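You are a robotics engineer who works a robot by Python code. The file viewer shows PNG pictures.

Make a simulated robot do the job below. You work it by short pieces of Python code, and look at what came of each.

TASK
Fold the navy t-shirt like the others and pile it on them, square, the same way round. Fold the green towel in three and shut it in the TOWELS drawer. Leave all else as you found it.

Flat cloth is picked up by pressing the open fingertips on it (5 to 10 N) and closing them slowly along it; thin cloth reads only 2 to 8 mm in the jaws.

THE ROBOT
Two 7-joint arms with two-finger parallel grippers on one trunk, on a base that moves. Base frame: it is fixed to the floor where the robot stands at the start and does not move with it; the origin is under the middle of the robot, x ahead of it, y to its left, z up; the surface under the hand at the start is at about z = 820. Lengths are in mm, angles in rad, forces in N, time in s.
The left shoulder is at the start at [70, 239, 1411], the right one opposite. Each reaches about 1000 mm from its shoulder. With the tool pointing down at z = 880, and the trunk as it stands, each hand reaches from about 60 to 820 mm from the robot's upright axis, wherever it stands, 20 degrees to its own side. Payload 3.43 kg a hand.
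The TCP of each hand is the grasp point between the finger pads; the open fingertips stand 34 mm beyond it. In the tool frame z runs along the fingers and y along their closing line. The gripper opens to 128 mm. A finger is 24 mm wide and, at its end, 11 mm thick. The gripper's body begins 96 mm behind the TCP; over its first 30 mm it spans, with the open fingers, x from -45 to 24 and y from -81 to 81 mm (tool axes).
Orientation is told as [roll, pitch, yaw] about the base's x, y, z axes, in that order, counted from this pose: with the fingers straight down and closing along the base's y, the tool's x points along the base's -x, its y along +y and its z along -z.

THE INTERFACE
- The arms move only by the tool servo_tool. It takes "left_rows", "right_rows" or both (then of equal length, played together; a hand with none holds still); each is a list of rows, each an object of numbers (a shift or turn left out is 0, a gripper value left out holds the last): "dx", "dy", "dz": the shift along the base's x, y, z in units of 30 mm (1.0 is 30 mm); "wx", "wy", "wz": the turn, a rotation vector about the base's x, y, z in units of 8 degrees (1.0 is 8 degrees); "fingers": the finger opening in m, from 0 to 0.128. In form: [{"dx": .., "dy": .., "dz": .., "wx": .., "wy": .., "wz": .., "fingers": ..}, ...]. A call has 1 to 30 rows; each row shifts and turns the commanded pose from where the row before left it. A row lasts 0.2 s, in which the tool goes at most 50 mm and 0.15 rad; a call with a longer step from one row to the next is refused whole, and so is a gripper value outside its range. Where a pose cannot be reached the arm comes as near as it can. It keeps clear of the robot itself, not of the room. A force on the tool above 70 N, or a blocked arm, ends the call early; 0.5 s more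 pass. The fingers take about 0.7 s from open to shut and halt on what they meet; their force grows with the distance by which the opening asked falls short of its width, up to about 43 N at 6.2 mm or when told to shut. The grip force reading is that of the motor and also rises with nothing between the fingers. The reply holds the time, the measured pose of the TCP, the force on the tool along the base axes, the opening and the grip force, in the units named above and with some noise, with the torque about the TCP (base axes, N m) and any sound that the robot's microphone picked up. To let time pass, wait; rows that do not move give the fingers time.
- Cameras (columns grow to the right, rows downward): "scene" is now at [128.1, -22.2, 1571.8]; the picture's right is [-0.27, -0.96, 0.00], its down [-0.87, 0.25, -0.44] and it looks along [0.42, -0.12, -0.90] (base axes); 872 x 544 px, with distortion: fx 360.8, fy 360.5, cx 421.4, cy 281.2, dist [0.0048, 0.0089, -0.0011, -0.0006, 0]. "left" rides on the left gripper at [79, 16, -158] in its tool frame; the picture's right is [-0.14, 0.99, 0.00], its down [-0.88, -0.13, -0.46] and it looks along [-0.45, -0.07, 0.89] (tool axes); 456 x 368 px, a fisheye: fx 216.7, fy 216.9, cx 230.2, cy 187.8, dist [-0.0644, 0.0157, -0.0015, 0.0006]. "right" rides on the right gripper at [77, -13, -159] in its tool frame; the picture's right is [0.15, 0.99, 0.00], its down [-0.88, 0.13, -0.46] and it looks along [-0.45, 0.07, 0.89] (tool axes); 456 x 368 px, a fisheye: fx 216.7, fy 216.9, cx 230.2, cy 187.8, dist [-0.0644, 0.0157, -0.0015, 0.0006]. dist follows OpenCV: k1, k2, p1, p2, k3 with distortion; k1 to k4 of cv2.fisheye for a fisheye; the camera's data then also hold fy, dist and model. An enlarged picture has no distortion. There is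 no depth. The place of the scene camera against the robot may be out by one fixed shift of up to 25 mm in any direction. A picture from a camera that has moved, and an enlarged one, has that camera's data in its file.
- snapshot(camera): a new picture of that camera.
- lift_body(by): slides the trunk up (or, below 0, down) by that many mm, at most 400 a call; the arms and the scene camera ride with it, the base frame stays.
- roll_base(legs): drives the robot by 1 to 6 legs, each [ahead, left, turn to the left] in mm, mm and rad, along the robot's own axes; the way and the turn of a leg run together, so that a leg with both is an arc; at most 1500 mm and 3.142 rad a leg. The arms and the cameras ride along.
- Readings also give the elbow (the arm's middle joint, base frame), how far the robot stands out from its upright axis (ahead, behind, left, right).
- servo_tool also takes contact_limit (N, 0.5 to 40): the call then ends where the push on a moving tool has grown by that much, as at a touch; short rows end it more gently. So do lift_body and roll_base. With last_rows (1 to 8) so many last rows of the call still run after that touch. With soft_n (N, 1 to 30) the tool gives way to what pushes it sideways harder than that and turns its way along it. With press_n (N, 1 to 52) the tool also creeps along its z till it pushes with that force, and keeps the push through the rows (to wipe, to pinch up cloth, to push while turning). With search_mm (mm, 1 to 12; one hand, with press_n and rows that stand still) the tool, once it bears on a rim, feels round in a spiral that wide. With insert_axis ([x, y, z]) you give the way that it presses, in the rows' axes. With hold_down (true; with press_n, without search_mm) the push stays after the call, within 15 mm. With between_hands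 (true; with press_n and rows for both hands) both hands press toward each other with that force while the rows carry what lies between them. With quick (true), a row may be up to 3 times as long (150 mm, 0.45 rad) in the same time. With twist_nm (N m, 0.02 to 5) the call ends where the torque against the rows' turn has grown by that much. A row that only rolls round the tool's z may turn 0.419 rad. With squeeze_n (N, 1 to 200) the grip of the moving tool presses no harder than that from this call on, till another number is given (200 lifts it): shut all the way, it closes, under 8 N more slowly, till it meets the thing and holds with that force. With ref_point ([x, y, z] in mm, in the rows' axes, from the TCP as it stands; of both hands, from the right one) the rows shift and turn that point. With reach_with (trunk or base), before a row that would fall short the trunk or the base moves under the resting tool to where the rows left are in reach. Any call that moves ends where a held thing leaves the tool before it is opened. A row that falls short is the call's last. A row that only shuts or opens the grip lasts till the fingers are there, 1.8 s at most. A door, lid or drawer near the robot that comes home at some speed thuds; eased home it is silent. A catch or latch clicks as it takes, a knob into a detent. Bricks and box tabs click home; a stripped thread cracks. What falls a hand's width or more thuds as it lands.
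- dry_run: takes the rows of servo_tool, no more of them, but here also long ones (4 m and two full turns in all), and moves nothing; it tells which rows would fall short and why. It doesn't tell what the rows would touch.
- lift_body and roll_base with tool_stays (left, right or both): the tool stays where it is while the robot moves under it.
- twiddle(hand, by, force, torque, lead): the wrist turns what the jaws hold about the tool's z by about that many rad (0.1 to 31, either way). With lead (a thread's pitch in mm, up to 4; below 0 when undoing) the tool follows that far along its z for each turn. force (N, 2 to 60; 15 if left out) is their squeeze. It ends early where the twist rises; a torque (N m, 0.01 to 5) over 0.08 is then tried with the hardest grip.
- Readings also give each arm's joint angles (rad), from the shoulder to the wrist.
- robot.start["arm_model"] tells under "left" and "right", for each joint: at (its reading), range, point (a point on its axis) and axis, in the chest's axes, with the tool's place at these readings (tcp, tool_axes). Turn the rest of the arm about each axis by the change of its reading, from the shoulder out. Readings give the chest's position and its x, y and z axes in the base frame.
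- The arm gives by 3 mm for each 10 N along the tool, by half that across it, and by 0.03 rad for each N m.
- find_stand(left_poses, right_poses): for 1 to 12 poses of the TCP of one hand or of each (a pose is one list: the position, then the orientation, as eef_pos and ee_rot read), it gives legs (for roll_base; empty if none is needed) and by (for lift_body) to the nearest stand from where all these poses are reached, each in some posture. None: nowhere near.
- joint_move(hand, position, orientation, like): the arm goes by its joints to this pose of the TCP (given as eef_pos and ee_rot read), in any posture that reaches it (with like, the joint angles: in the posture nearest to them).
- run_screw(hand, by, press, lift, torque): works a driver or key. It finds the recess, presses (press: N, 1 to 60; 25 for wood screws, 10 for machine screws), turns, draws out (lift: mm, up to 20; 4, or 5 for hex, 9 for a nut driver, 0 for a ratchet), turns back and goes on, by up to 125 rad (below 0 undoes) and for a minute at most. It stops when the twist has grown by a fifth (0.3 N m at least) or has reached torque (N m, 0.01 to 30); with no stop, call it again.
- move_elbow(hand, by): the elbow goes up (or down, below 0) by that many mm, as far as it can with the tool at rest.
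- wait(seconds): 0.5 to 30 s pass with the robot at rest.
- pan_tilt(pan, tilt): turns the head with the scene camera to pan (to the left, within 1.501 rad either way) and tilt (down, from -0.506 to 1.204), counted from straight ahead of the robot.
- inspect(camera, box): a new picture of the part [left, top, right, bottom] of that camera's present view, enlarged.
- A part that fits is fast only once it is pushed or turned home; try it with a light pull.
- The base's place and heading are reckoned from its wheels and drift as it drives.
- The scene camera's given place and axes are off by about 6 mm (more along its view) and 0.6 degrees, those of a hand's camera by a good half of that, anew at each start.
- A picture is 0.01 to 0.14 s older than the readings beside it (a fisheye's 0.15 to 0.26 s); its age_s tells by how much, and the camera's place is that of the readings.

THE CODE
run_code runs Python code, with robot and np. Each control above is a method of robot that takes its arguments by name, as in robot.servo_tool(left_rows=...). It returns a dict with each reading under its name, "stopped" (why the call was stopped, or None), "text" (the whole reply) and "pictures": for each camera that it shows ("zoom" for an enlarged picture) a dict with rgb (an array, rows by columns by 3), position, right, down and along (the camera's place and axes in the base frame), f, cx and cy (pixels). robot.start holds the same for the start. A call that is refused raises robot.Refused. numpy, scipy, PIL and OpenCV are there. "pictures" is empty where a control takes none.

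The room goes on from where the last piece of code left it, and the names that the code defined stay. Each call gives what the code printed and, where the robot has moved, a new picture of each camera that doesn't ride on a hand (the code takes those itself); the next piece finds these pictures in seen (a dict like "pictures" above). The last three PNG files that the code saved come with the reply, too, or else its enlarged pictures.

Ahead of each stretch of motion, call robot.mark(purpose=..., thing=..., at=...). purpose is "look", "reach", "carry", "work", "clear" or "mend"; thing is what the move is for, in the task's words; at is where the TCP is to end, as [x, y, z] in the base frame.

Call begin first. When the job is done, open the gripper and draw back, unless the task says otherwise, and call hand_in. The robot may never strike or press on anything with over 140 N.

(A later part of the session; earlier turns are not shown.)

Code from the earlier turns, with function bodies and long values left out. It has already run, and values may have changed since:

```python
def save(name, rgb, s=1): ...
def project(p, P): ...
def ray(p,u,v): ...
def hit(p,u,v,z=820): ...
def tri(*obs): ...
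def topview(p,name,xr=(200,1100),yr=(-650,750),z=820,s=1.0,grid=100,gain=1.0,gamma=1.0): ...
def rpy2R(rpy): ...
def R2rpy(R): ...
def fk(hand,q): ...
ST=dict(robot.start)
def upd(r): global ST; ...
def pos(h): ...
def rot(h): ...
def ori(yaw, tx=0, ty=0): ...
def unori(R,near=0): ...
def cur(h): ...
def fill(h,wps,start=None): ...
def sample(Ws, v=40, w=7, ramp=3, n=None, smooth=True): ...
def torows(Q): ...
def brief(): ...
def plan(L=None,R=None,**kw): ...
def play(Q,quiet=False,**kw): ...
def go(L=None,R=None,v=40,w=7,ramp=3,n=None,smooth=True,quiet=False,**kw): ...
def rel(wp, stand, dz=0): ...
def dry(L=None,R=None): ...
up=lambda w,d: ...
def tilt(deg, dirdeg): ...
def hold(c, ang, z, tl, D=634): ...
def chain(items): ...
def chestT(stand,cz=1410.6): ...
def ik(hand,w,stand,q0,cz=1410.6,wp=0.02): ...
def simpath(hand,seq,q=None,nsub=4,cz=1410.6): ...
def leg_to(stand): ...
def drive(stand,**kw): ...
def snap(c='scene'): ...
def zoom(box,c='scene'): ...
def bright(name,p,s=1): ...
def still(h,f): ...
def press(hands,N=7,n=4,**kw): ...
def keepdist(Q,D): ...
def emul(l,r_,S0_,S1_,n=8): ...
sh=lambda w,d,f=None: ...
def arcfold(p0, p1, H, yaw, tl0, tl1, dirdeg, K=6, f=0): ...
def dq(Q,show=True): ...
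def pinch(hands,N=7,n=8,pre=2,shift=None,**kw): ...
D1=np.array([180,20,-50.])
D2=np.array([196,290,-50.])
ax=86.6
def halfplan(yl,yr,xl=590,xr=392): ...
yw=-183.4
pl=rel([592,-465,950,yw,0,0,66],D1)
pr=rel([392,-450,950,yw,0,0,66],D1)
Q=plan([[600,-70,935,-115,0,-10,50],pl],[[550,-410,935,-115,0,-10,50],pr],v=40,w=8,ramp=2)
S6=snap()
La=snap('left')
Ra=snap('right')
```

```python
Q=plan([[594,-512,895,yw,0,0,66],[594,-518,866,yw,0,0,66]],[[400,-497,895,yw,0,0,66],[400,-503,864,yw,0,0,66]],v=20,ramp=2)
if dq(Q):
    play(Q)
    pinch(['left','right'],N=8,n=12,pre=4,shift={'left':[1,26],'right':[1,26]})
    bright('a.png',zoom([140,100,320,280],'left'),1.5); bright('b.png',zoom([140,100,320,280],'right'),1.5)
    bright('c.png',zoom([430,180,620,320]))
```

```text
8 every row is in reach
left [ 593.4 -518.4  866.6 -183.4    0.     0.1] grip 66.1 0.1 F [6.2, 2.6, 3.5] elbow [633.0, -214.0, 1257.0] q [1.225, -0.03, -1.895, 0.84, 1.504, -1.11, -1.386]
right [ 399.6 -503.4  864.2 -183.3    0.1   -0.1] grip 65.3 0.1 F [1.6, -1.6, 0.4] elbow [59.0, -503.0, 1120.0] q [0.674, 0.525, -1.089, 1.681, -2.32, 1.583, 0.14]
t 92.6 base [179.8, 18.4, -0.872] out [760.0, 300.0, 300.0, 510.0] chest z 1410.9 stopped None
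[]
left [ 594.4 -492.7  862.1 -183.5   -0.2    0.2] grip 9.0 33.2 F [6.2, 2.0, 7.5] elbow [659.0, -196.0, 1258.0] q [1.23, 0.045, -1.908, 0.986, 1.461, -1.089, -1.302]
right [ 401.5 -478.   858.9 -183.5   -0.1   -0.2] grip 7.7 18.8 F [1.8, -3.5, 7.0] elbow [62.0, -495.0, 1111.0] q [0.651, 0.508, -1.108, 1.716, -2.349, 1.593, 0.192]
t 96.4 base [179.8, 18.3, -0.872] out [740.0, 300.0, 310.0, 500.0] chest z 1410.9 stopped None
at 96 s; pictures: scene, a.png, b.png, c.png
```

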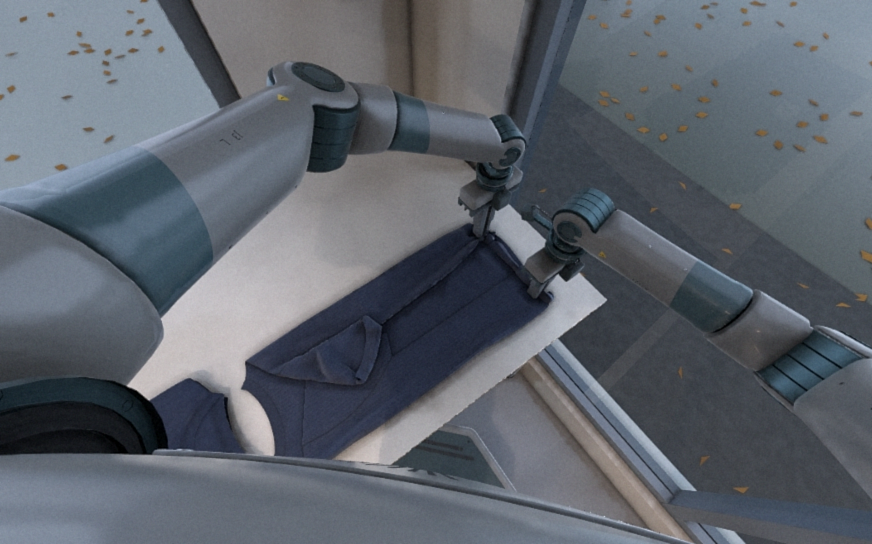

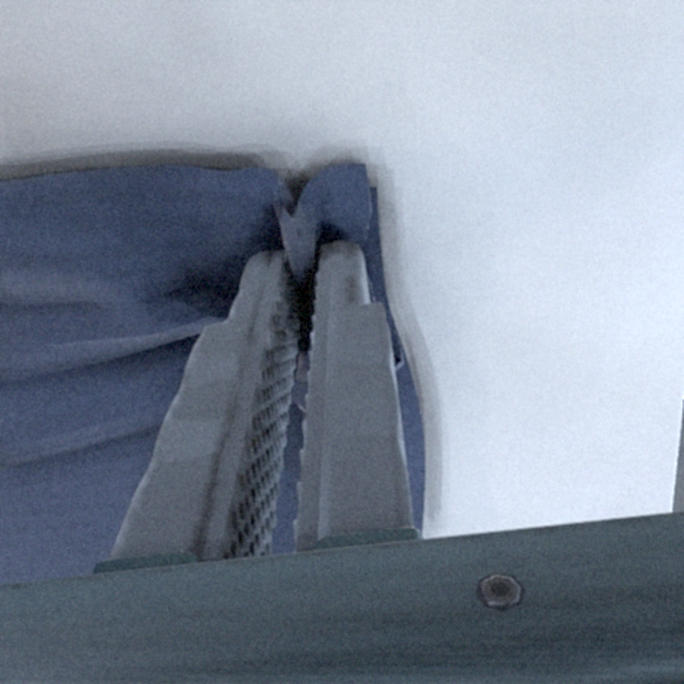

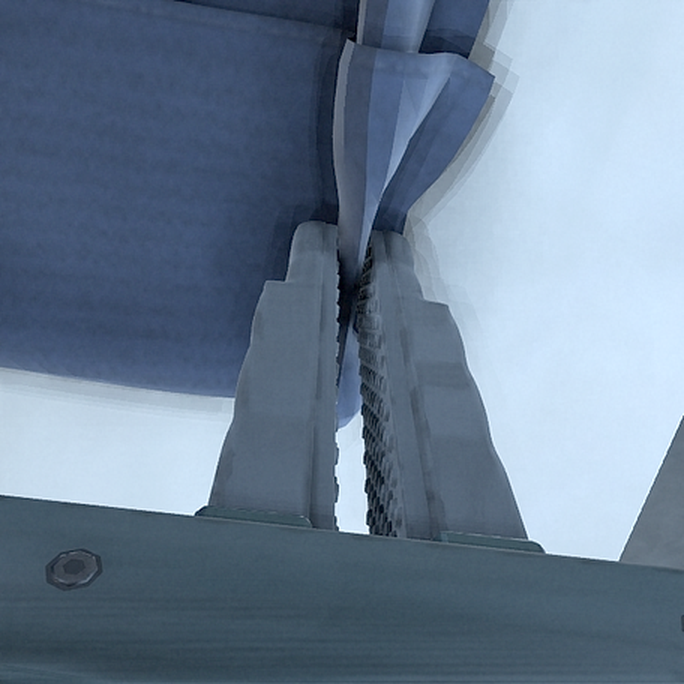

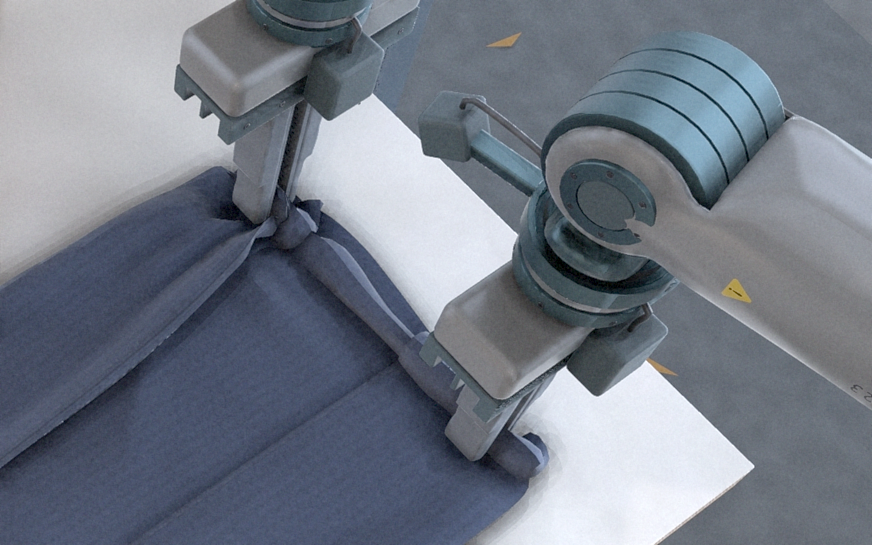

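```python
l=cur('left');r_=cur('right'); l[3:6]=[yw,0,0]; r_[3:6]=[yw,0,0]; L_h0=l.copy(); R_h0=r_.copy()
ds=[[1,14,55],[3,55,130],[8,140,195]]
Q=plan([sh(l,np.add(d,[1,0,0])) for d in ds],[sh(r_,np.add(d,[-1,0,2])) for d in ds],v=24,ramp=2)
robot.mark(purpose='work',thing='navy t-shirt',at=[625,45,875])
if dq(Q):
    play(Q)
    La=snap('left');Ra=snap('right');bright('a.png',La,2);bright('b.png',Ra,2); bright('c.png',zoom([330,130,630,400]))
```

```text
13 every row is in reach
left [ 604.6 -351.4 1054.7 -183.4    0.2   -0. ] grip 9.0 33.3 F [6.0, 2.7, 2.6] elbow [788.0, -86.0, 1397.0] q [1.56, 0.449, -1.885, 1.848, 1.468, -1.269, -0.909]
right [ 408.8 -336.2 1052.7 -183.5    0.1   -0. ] grip 7.7 18.6 F [2.1, -1.8, 0.1] elbow [163.0, -564.0, 1243.0] q [1.129, 0.429, -1.454, 2.217, -1.941, 1.749, 0.916]
t 99.8 base [179.8, 18.4, -0.872] out [640.0, 300.0, 470.0, 460.0] chest z 1411.1 stopped None
at 100 s; pictures: scene, a.png, b.png, c.png
```

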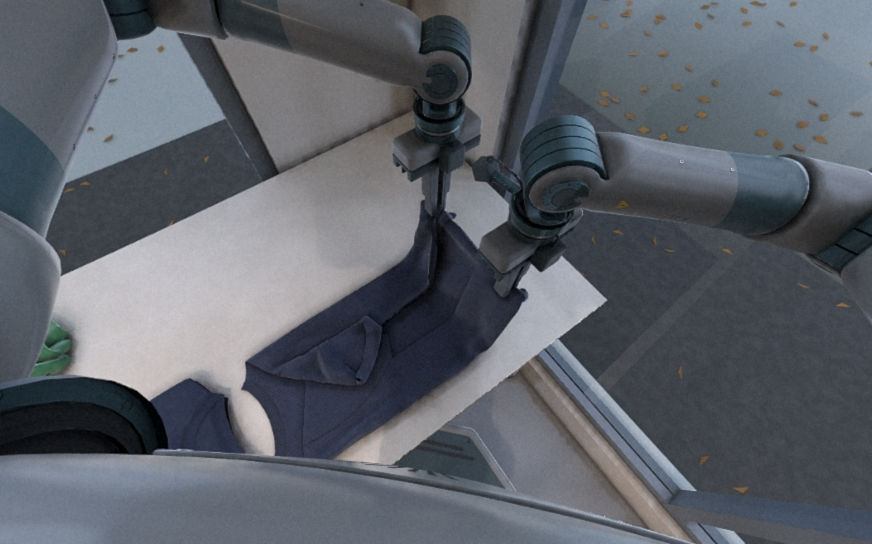

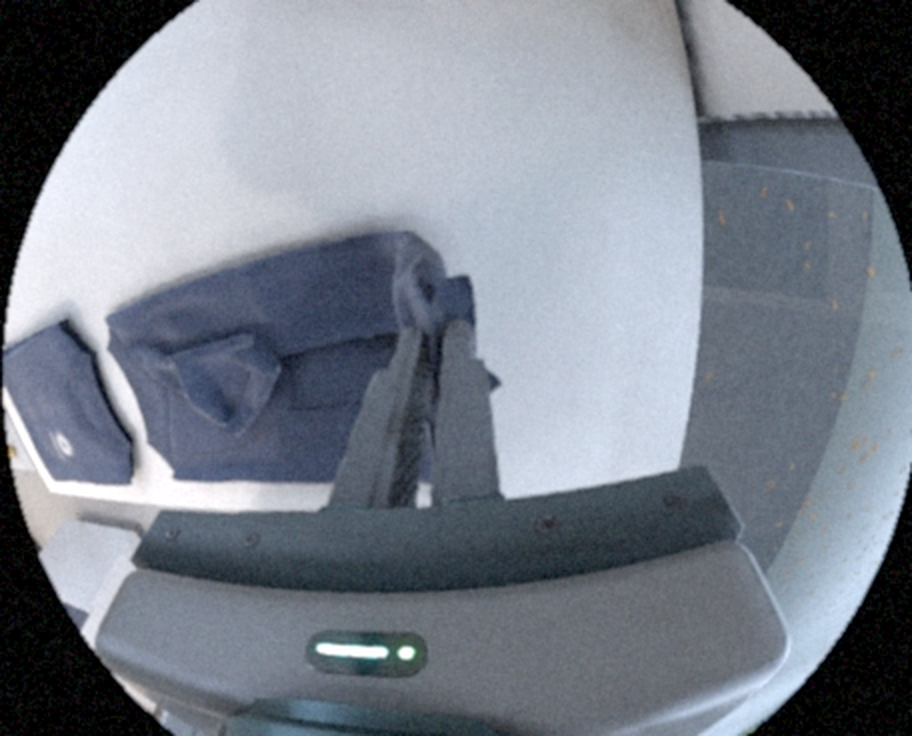

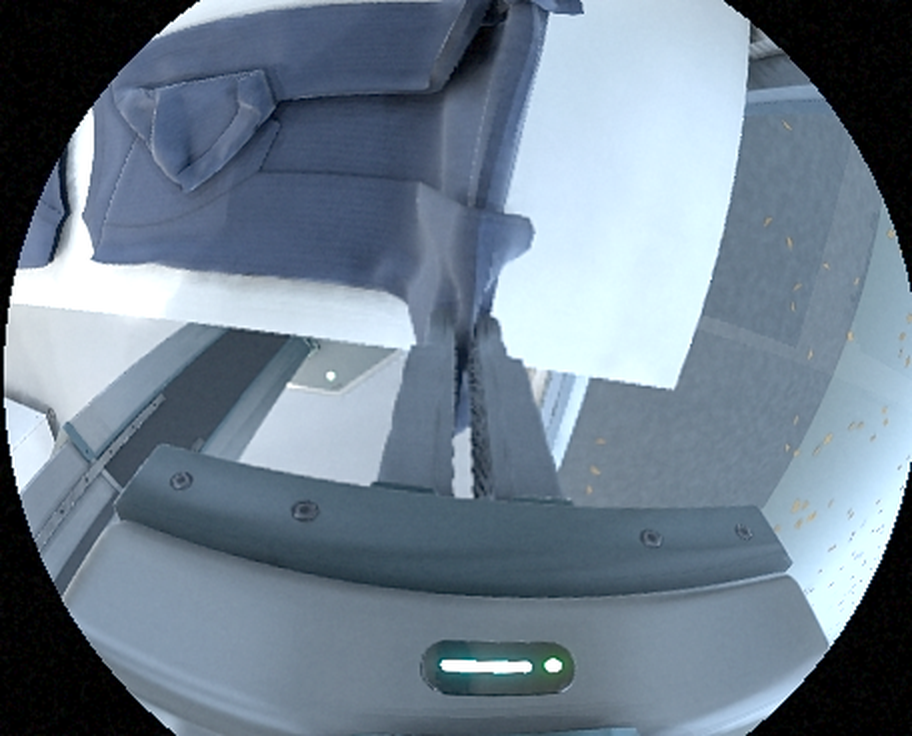

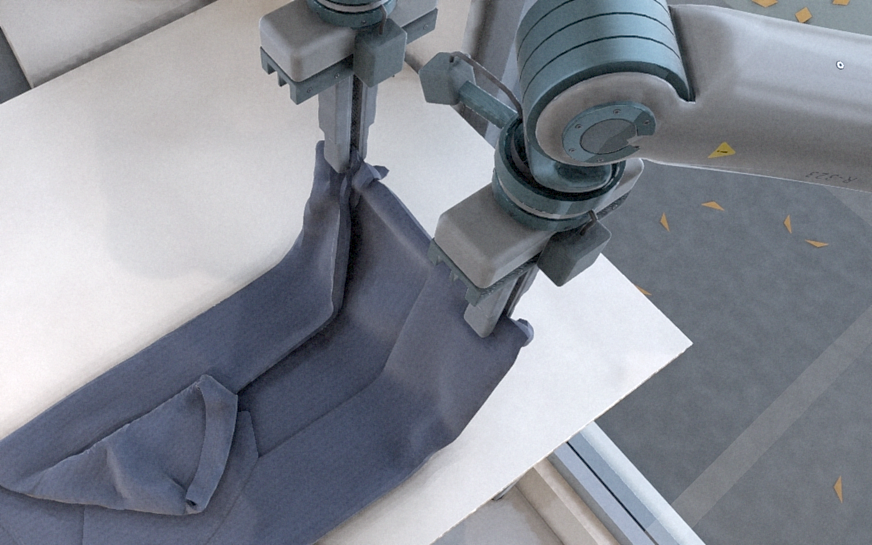

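```python
b=ST['robot x, y, heading']; D2=np.array([b[0]+14,b[1]+250,np.degrees(b[2])])
drive(D2)
La=snap('left');Ra=snap('right');S7=snap()
topview(La,'a.png',gain=1.2,gamma=0.7,xr=(280,760),yr=(-400,300),grid=50,s=1.6,z=825)
topview(Ra,'b.png',gain=1.2,gamma=0.7,xr=(280,760),yr=(-400,300),grid=50,s=1.6,z=825)
topview(S7,'c.png',gain=1.2,gamma=0.7,xr=(280,760),yr=(-400,300),grid=50,s=1.6,z=825)
```

```text
leg [-182.39811274045954, 171.54278903153755, 0.0]
left [ 618.7 -108.3 1054.2 -183.5    0.3   -0.2] grip 9.0 33.7 F [6.1, 2.6, 2.9] elbow [803.0, 156.0, 1397.0] q [1.56, 0.445, -1.887, 1.85, 1.466, -1.271, -0.904]
right [ 424.2  -92.5 1052.2 -183.6    0.     0.3] grip 7.7 18.8 F [1.8, -1.5, 0.1] elbow [179.0, -319.0, 1243.0] q [1.129, 0.428, -1.454, 2.213, -1.939, 1.752, 0.916]
t 102.5 base [197.6, 263.3, -0.877] out [640.0, 300.0, 470.0, 450.0] chest z 1411.1 stopped None
at 102 s; pictures: scene, a.png, b.png, c.png
```

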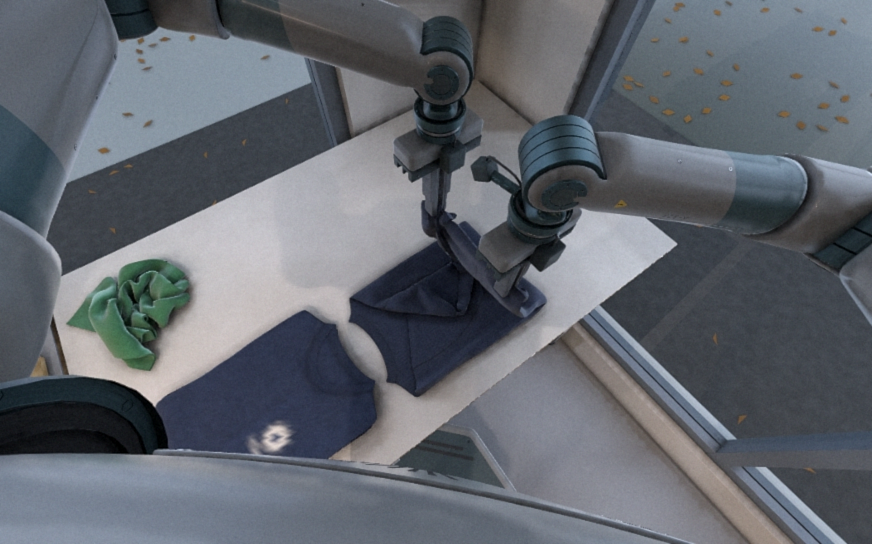

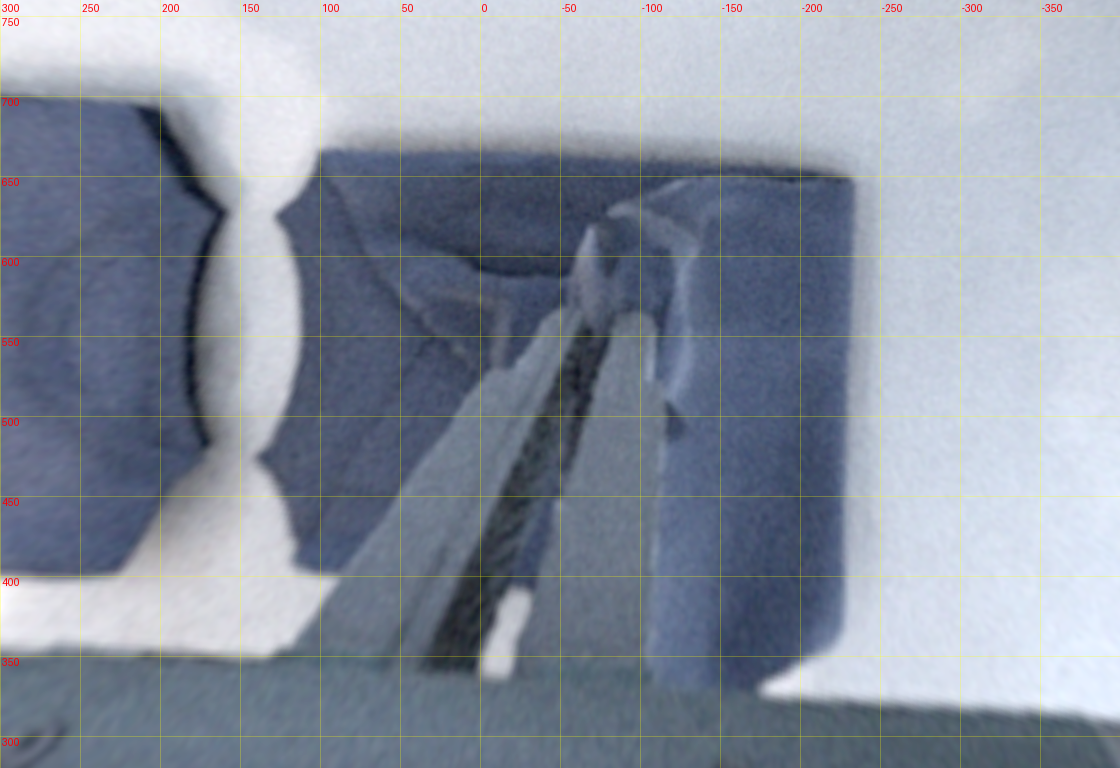

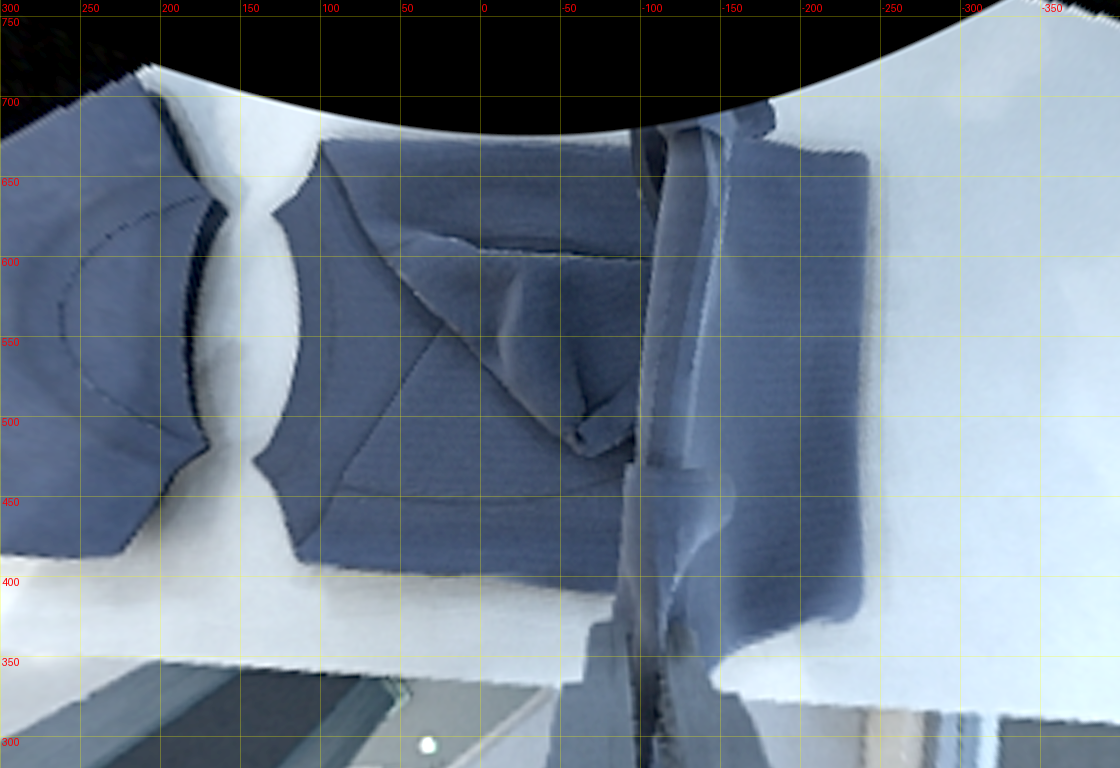

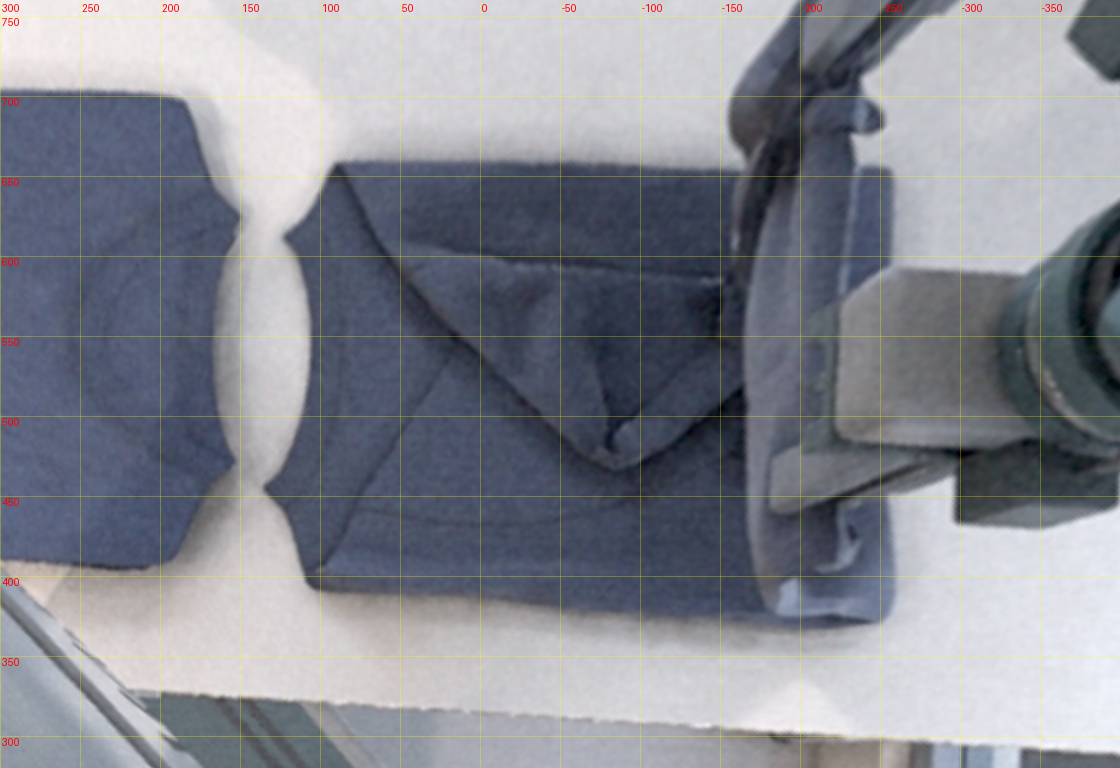

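```python
t1=tilt(12,ax+180); t2=tilt(22,ax+180)
Lw=[[627,-28,985,yw,*t1,0],[633,24,876,yw,*t2,0]]; Rw=[[433,-15,985,yw,*t1,0],[438,36,874,yw,*t2,0]]
Q=plan(Lw,Rw,v=22,w=4,ramp=2)
if dq(Q):
    play(Q)
    La=snap('left');Ra=snap('right');S7=snap()
    bright('a.png',La,2);bright('b.png',Ra,2)
    topview(S7,'c.png',gain=1.2,gamma=0.7,xr=(280,760),yr=(-400,300),grid=50,s=1.6,z=830)
```

```text
13 every row is in reach
left [ 633.    25.2  876.4 -183.4  -22.     1.4] grip 8.6 32.6 F [5.2, 2.2, 4.6] elbow [829.0, 339.0, 1261.0] q [1.114, 0.819, -1.988, 2.077, 0.529, -0.866, -0.644]
right [ 437.4   36.5  874.1 -183.2  -21.9    1.1] grip 7.5 18.0 F [1.9, -0.9, 2.0] elbow [333.0, -182.0, 1184.0] q [1.044, -0.068, -2.089, 1.915, -2.318, 1.738, 1.379]
t 106.3 base [197.6, 263.3, -0.877] out [520.0, 300.0, 610.0, 300.0] chest z 1411.3 stopped None
at 106 s; pictures: scene, a.png, b.png, c.png
```

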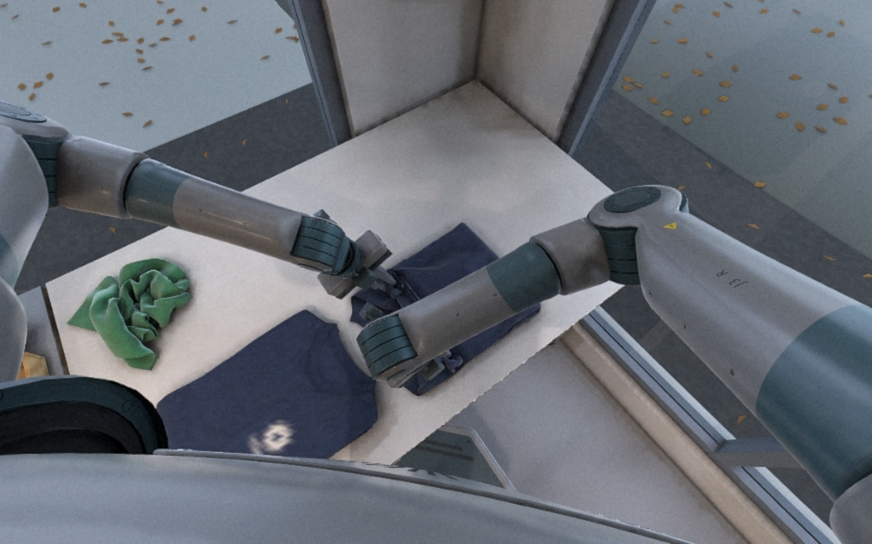

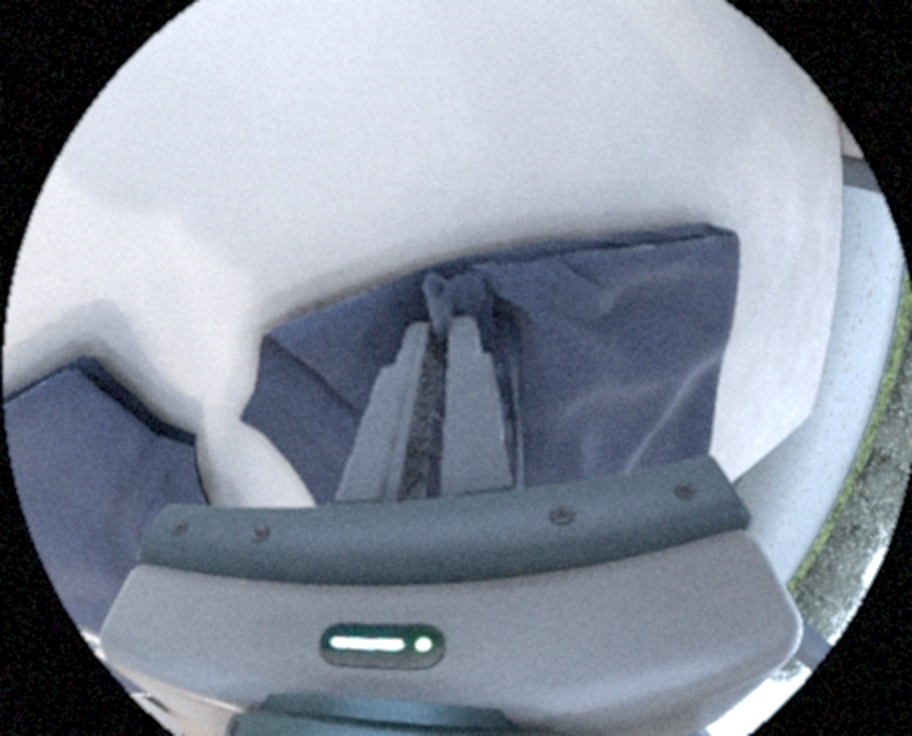

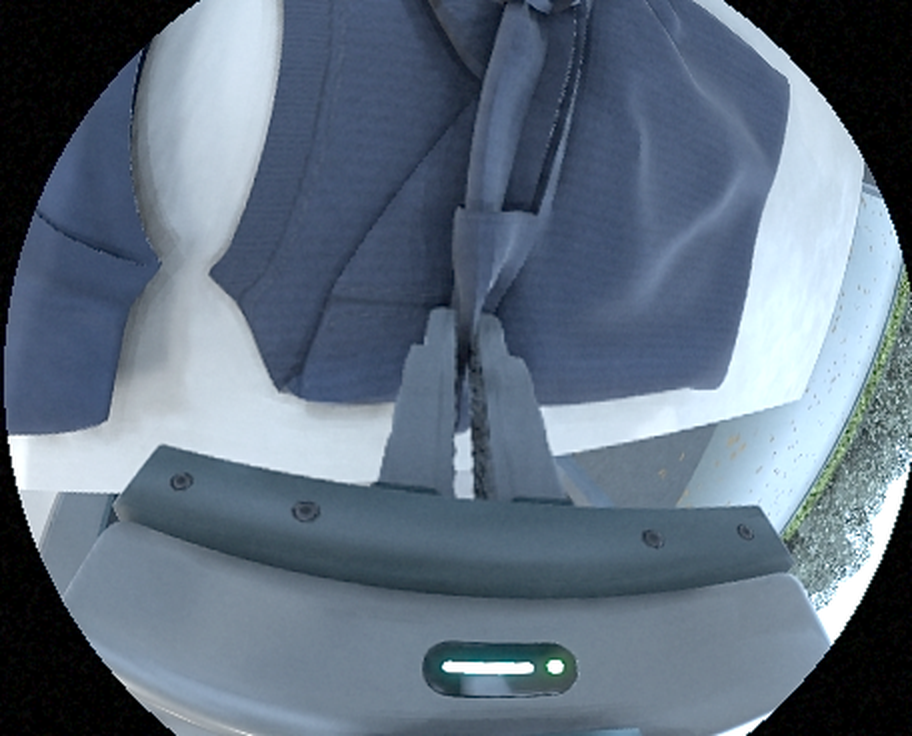

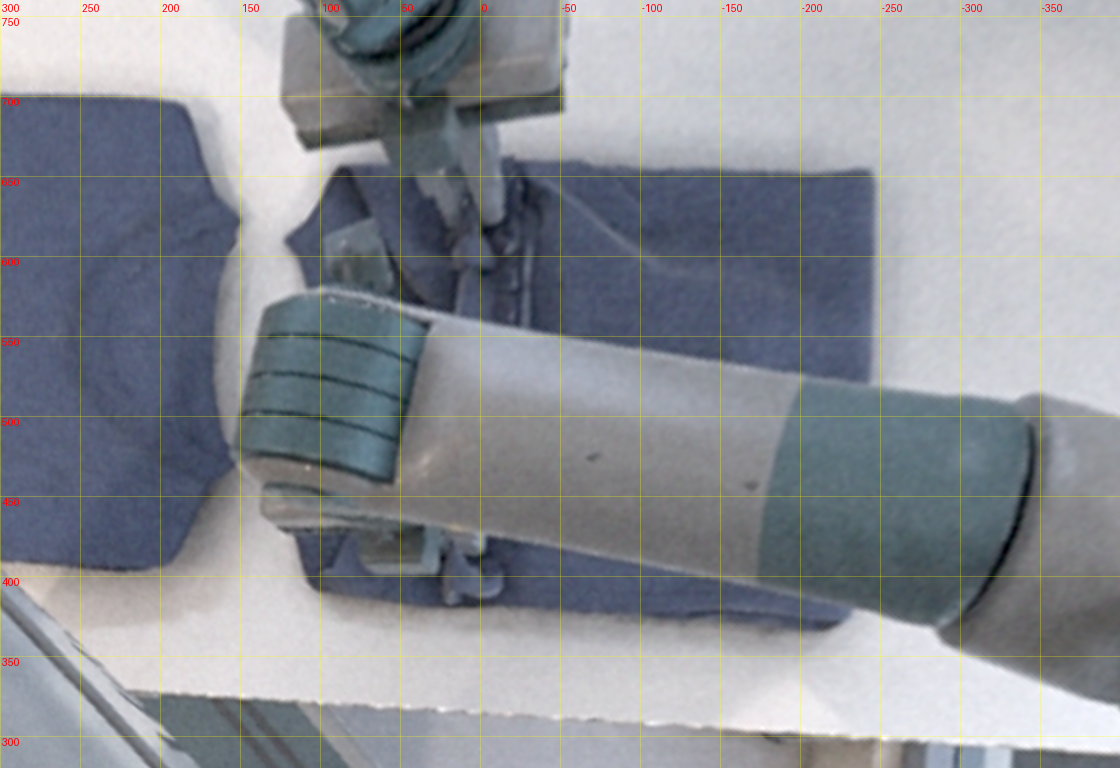

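```python
l=cur('left');r_=cur('right')
l2=sh(l,[0,2,5],30); r2=sh(r_,[0,2,5],30)
l3=sh(l2,[2,26,8],34); r3_=sh(r2,[2,26,8],34)
l4=[634,50,945,yw,*tilt(12,ax+180),50]; r4=[439,62,945,yw,*tilt(12,ax+180),50]
Q={'left':np.array([l,l2,l2,l2]),'right':np.array([r_,r2,r2,r2])}
Q2=sample({'left':np.array([l2,l3,l4]),'right':np.array([r2,r3_,r4])},v=16,ramp=2)
Q={h:np.vstack([Q[h],Q2[h][1:]]) for h in Q}
if dq(Q):
    robot.mark(purpose='clear',thing='navy t-shirt',at=l4[:3])
    play(Q)
    La=snap('left');Ra=snap('right');bright('a.png',La,2);bright('b.png',Ra,2)
```

```text
11 every row is in reach
left [ 633.7   49.4  944.3 -183.3  -12.1    0.8] grip 49.6 0.1 F [6.2, 2.1, 2.8] elbow [844.0, 324.0, 1318.0] q [1.311, 0.827, -2.026, 2.217, 0.829, -1.047, -0.702]
right [ 439.6   61.2  945.  -183.6  -11.9    0.9] grip 49.6 0.1 F [1.2, -1.1, 0.4] elbow [329.0, -206.0, 1207.0] q [1.096, -0.021, -1.92, 2.08, -2.187, 1.742, 1.379]
t 108.9 base [197.5, 263.3, -0.877] out [540.0, 300.0, 620.0, 300.0] chest z 1411.9 stopped None
at 109 s; pictures: scene, a.png, b.png
```

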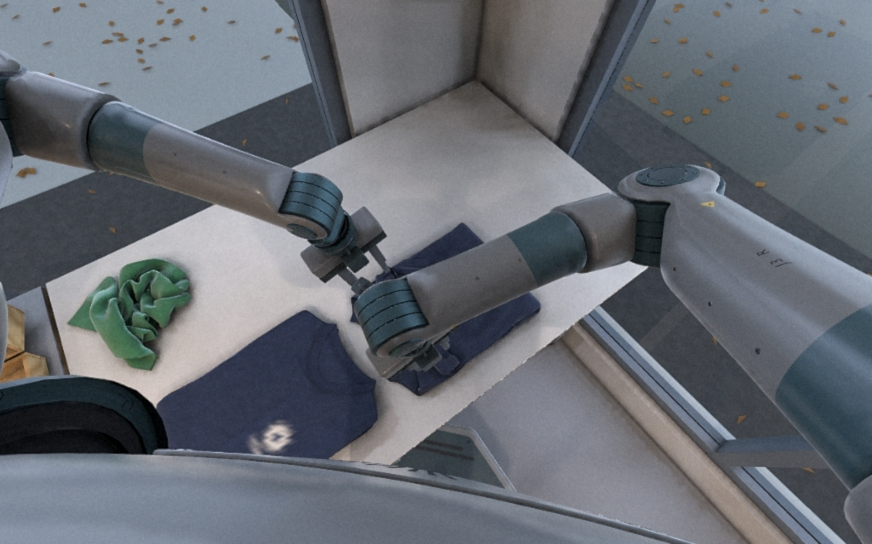

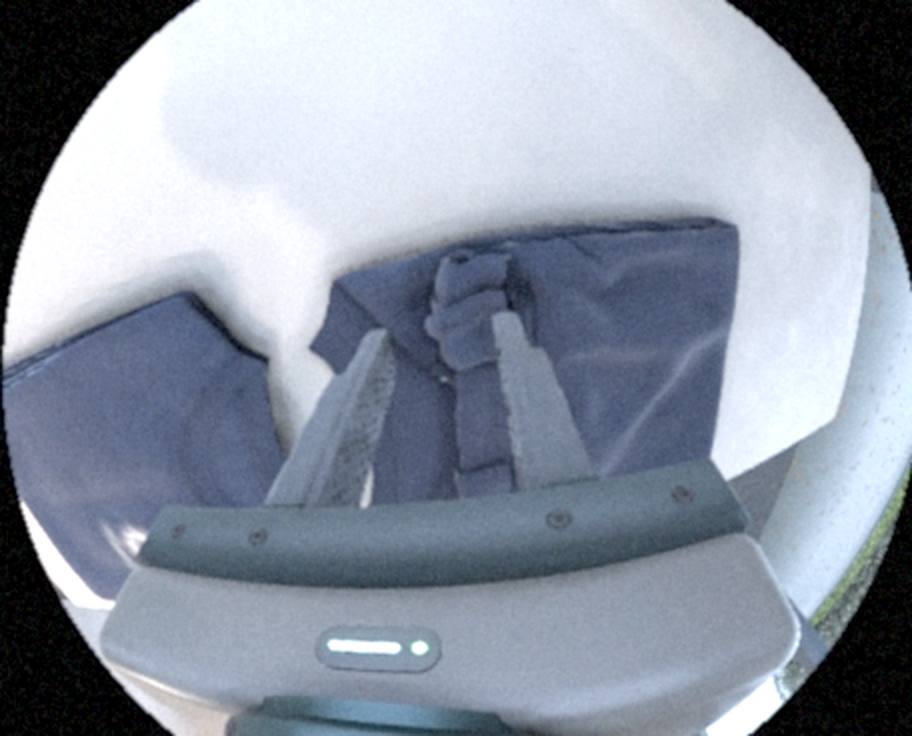

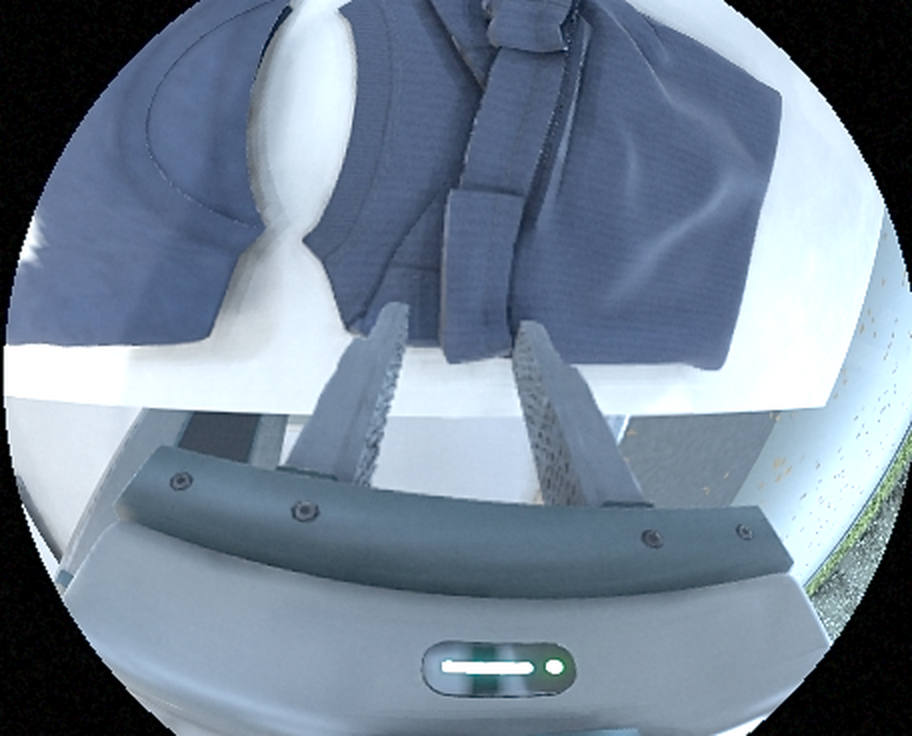

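```python
D2b=np.array([70,90,-25.]); D3=np.array([40,600,-25.])
tg=tilt(14,ax); tm=tilt(38,ax+180); te=tilt(25,ax+180)
def two(c,z,t,f=0,half=97):  # c = middle between the hands
    u=np.array([np.sin(np.radians(ax)),-np.cos(np.radians(ax))])
    return [*(np.array(c)+u*half),z,yw,*t,f],[*(np.array(c)-u*half),z,yw,*t,f]
items=[(two((520,-200),950,tg,54),D2b),(two((516,-230),860,tg,54),D2b),(two((530,-260),1050,(0,0)),D2b),(two((570,-335),1245,tm),D2b),
       (two((545,250),1130,tm),D3),(two((555,390),1000,tm),D3),(two((562,520),895,te),D3),(two((562,560),940,te),D3)]
Ls,Rs=chain(items); dry(Ls,Rs)
print(np.array(Ls[0]),np.array(Rs[0]))
```

```text
every row is in reach
[ 565.9 -237.4  950.  -208.6   12.3   -6.7   54. ] [ 395.7 -144.4  950.  -208.6   12.3   -6.7   54. ]
at 109 s; pictures: scene
```

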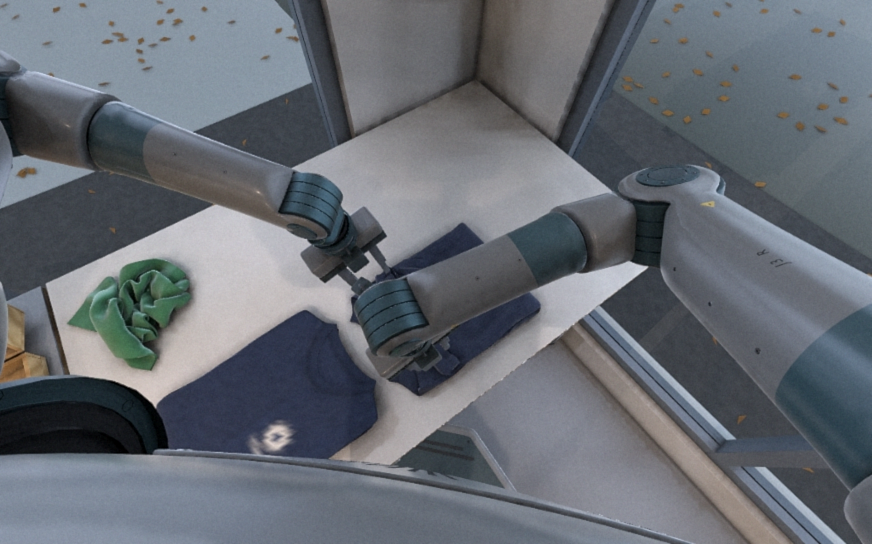

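```python
robot.mark(purpose='reach',thing='navy t-shirt',at=[612,-236,860])
drive(D2b)
upd(robot.pan_tilt(pan=0.1,tilt=1.1))
l,r_=two((518,-215),925,tg,54)
Q=plan([l],[r_],v=35,w=6,ramp=2)
if dq(Q):
    play(Q)
    La=snap('left');Ra=snap('right');S7=snap()
    topview(La,'a.png',gain=1.2,gamma=0.7,xr=(300,760),yr=(-350,200),grid=50,s=1.8,z=832)
    topview(Ra,'b.png',gain=1.2,gamma=0.7,xr=(300,760),yr=(-350,200),grid=50,s=1.8,z=832)
    topview(S7,'c.png',gain=1.2,gamma=0.7,xr=(280,760),yr=(-400,600),grid=50,s=1.4,z=835)
```

```text
leg [4.851231925091317, -216.84557015320203, 0.4406676870014176]
left [ 551.    82.4  944.3 -157.4  -11.2   -4.5] grip 49.6 0.0 F [4.3, 4.8, 3.2] elbow [621.0, 421.0, 1318.0] q [1.311, 0.827, -2.026, 2.215, 0.829, -1.049, -0.702]
right [ 370.4    8.5  945.2 -157.8  -11.2   -4.4] grip 49.6 0.1 F [1.9, -0.7, 0.9] elbow [387.0, -281.0, 1207.0] q [1.096, -0.021, -1.92, 2.08, -2.185, 1.742, 1.381]
t 111.4 base [63.2, 85.2, -0.433] out [540.0, 300.0, 620.0, 300.0] chest z 1412.0 stopped None
11 every row is in reach
left [ 615.3 -219.9  925.  -183.6   14.2   -0.9] grip 53.6 0.1 F [4.0, 6.6, 3.0] elbow [561.0, 31.0, 1294.0] q [1.316, -0.124, -1.941, 0.925, 1.534, -1.395, -1.669]
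right [ 421.5 -209.1  925.3 -183.5   14.1   -0.7] grip 53.4 0.1 F [2.2, -0.5, 0.5] elbow [209.0, -516.0, 1249.0] q [1.1, 0.691, -1.71, 2.005, -1.965, 1.134, 0.991]
t 116.2 base [63.2, 85.2, -0.433] out [740.0, 300.0, 300.0, 560.0] chest z 1411.8 stopped None
at 116 s; pictures: scene, a.png, b.png, c.png
```

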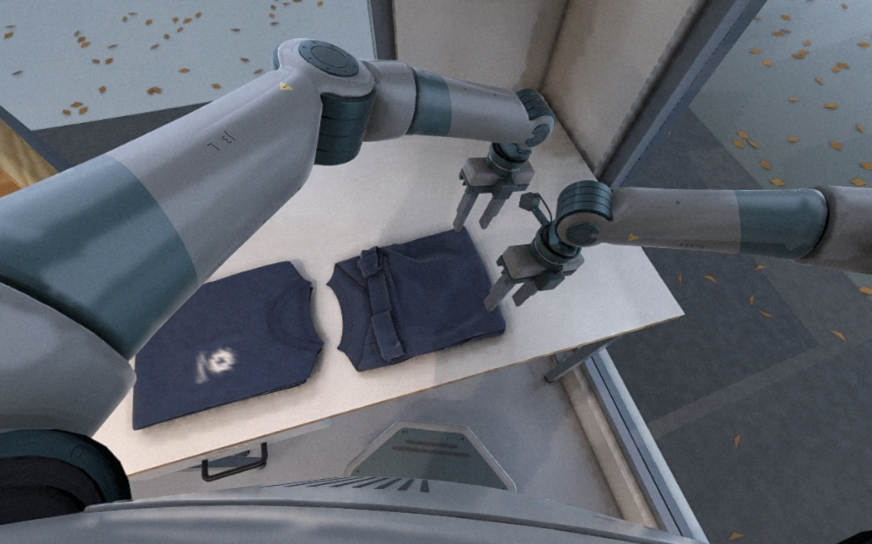

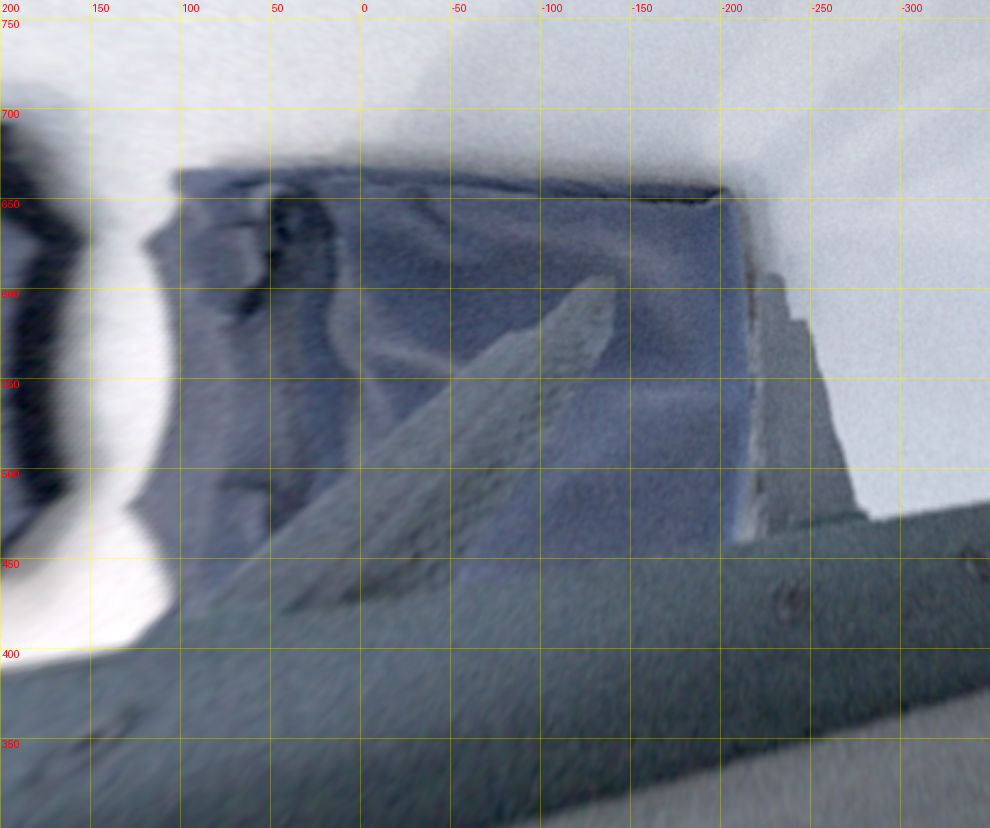

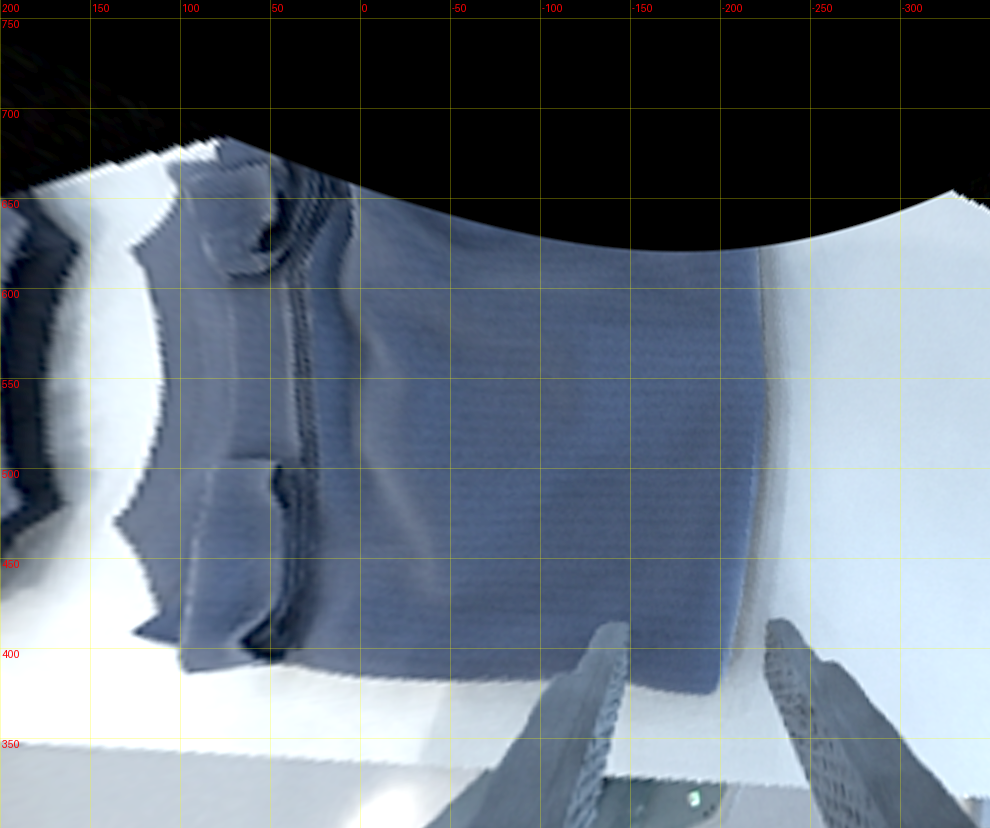

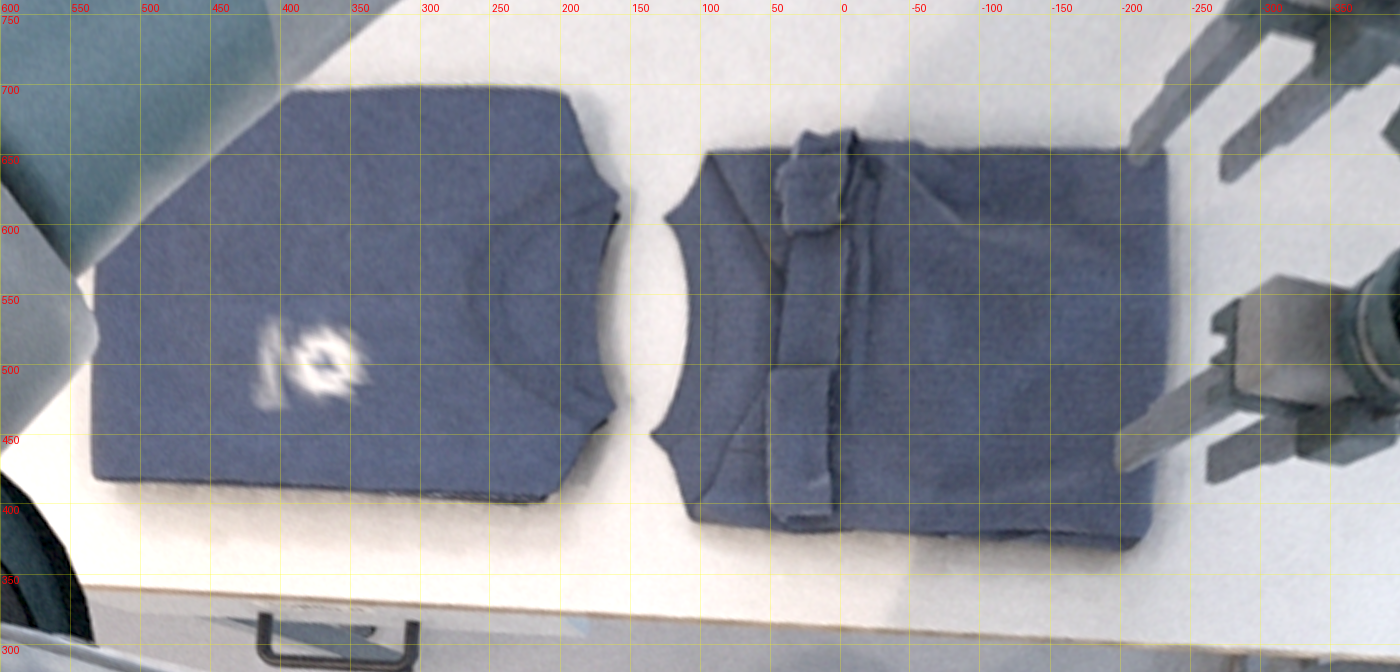

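```python
tg=tilt(9,ax)
Q=plan([[612,-211,893,yw,*tg,48],[612,-207,868,yw,*tg,48]],[[422,-202,893,yw,*tg,48],[422,-198,868,yw,*tg,48]],v=18,ramp=2)
if dq(Q):
    play(Q)
    bright('c.png',zoom([130,80,330,280],'right'),1.5)
    pinch(['left','right'],N=8,n=10,pre=4,shift={'left':[1,12],'right':[1,12]})
    bright('a.png',zoom([130,80,330,280],'left'),1.5); bright('b.png',zoom([130,80,330,280],'right'),1.5)
```

```text
6 every row is in reach
left [ 611.2 -206.6  868.2 -183.2    8.8   -0.5] grip 48.2 0.2 F [4.6, 6.0, 4.0] elbow [566.0, 56.0, 1264.0] q [1.246, -0.066, -1.969, 0.97, 1.48, -1.234, -1.641]
right [ 421.9 -197.4  868.4 -183.4    8.9   -0.8] grip 47.8 0.1 F [2.2, -0.6, 0.7] elbow [228.0, -489.0, 1218.0] q [1.038, 0.6, -1.773, 1.918, -2.108, 1.143, 1.063]
t 117.9 base [63.2, 85.2, -0.433] out [730.0, 300.0, 300.0, 530.0] chest z 1411.6 stopped None
[]
left [ 611.6 -195.3  864.3 -183.2    8.9   -0.3] grip 8.2 24.0 F [3.4, 4.5, 9.8] elbow [571.0, 65.0, 1262.0] q [1.241, -0.042, -1.969, 0.998, 1.47, -1.232, -1.635]
right [ 423.3 -184.6  861.4 -183.4    9.2   -0.8] grip 7.0 26.5 F [2.4, -2.7, 7.5] elbow [233.0, -480.0, 1209.0] q [1.019, 0.574, -1.77, 1.901, -2.124, 1.143, 1.075]
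t 121.3 base [63.2, 85.2, -0.433] out [720.0, 300.0, 300.0, 520.0] chest z 1411.6 stopped None
at 122 s; pictures: scene, c.png, a.png, b.png
```

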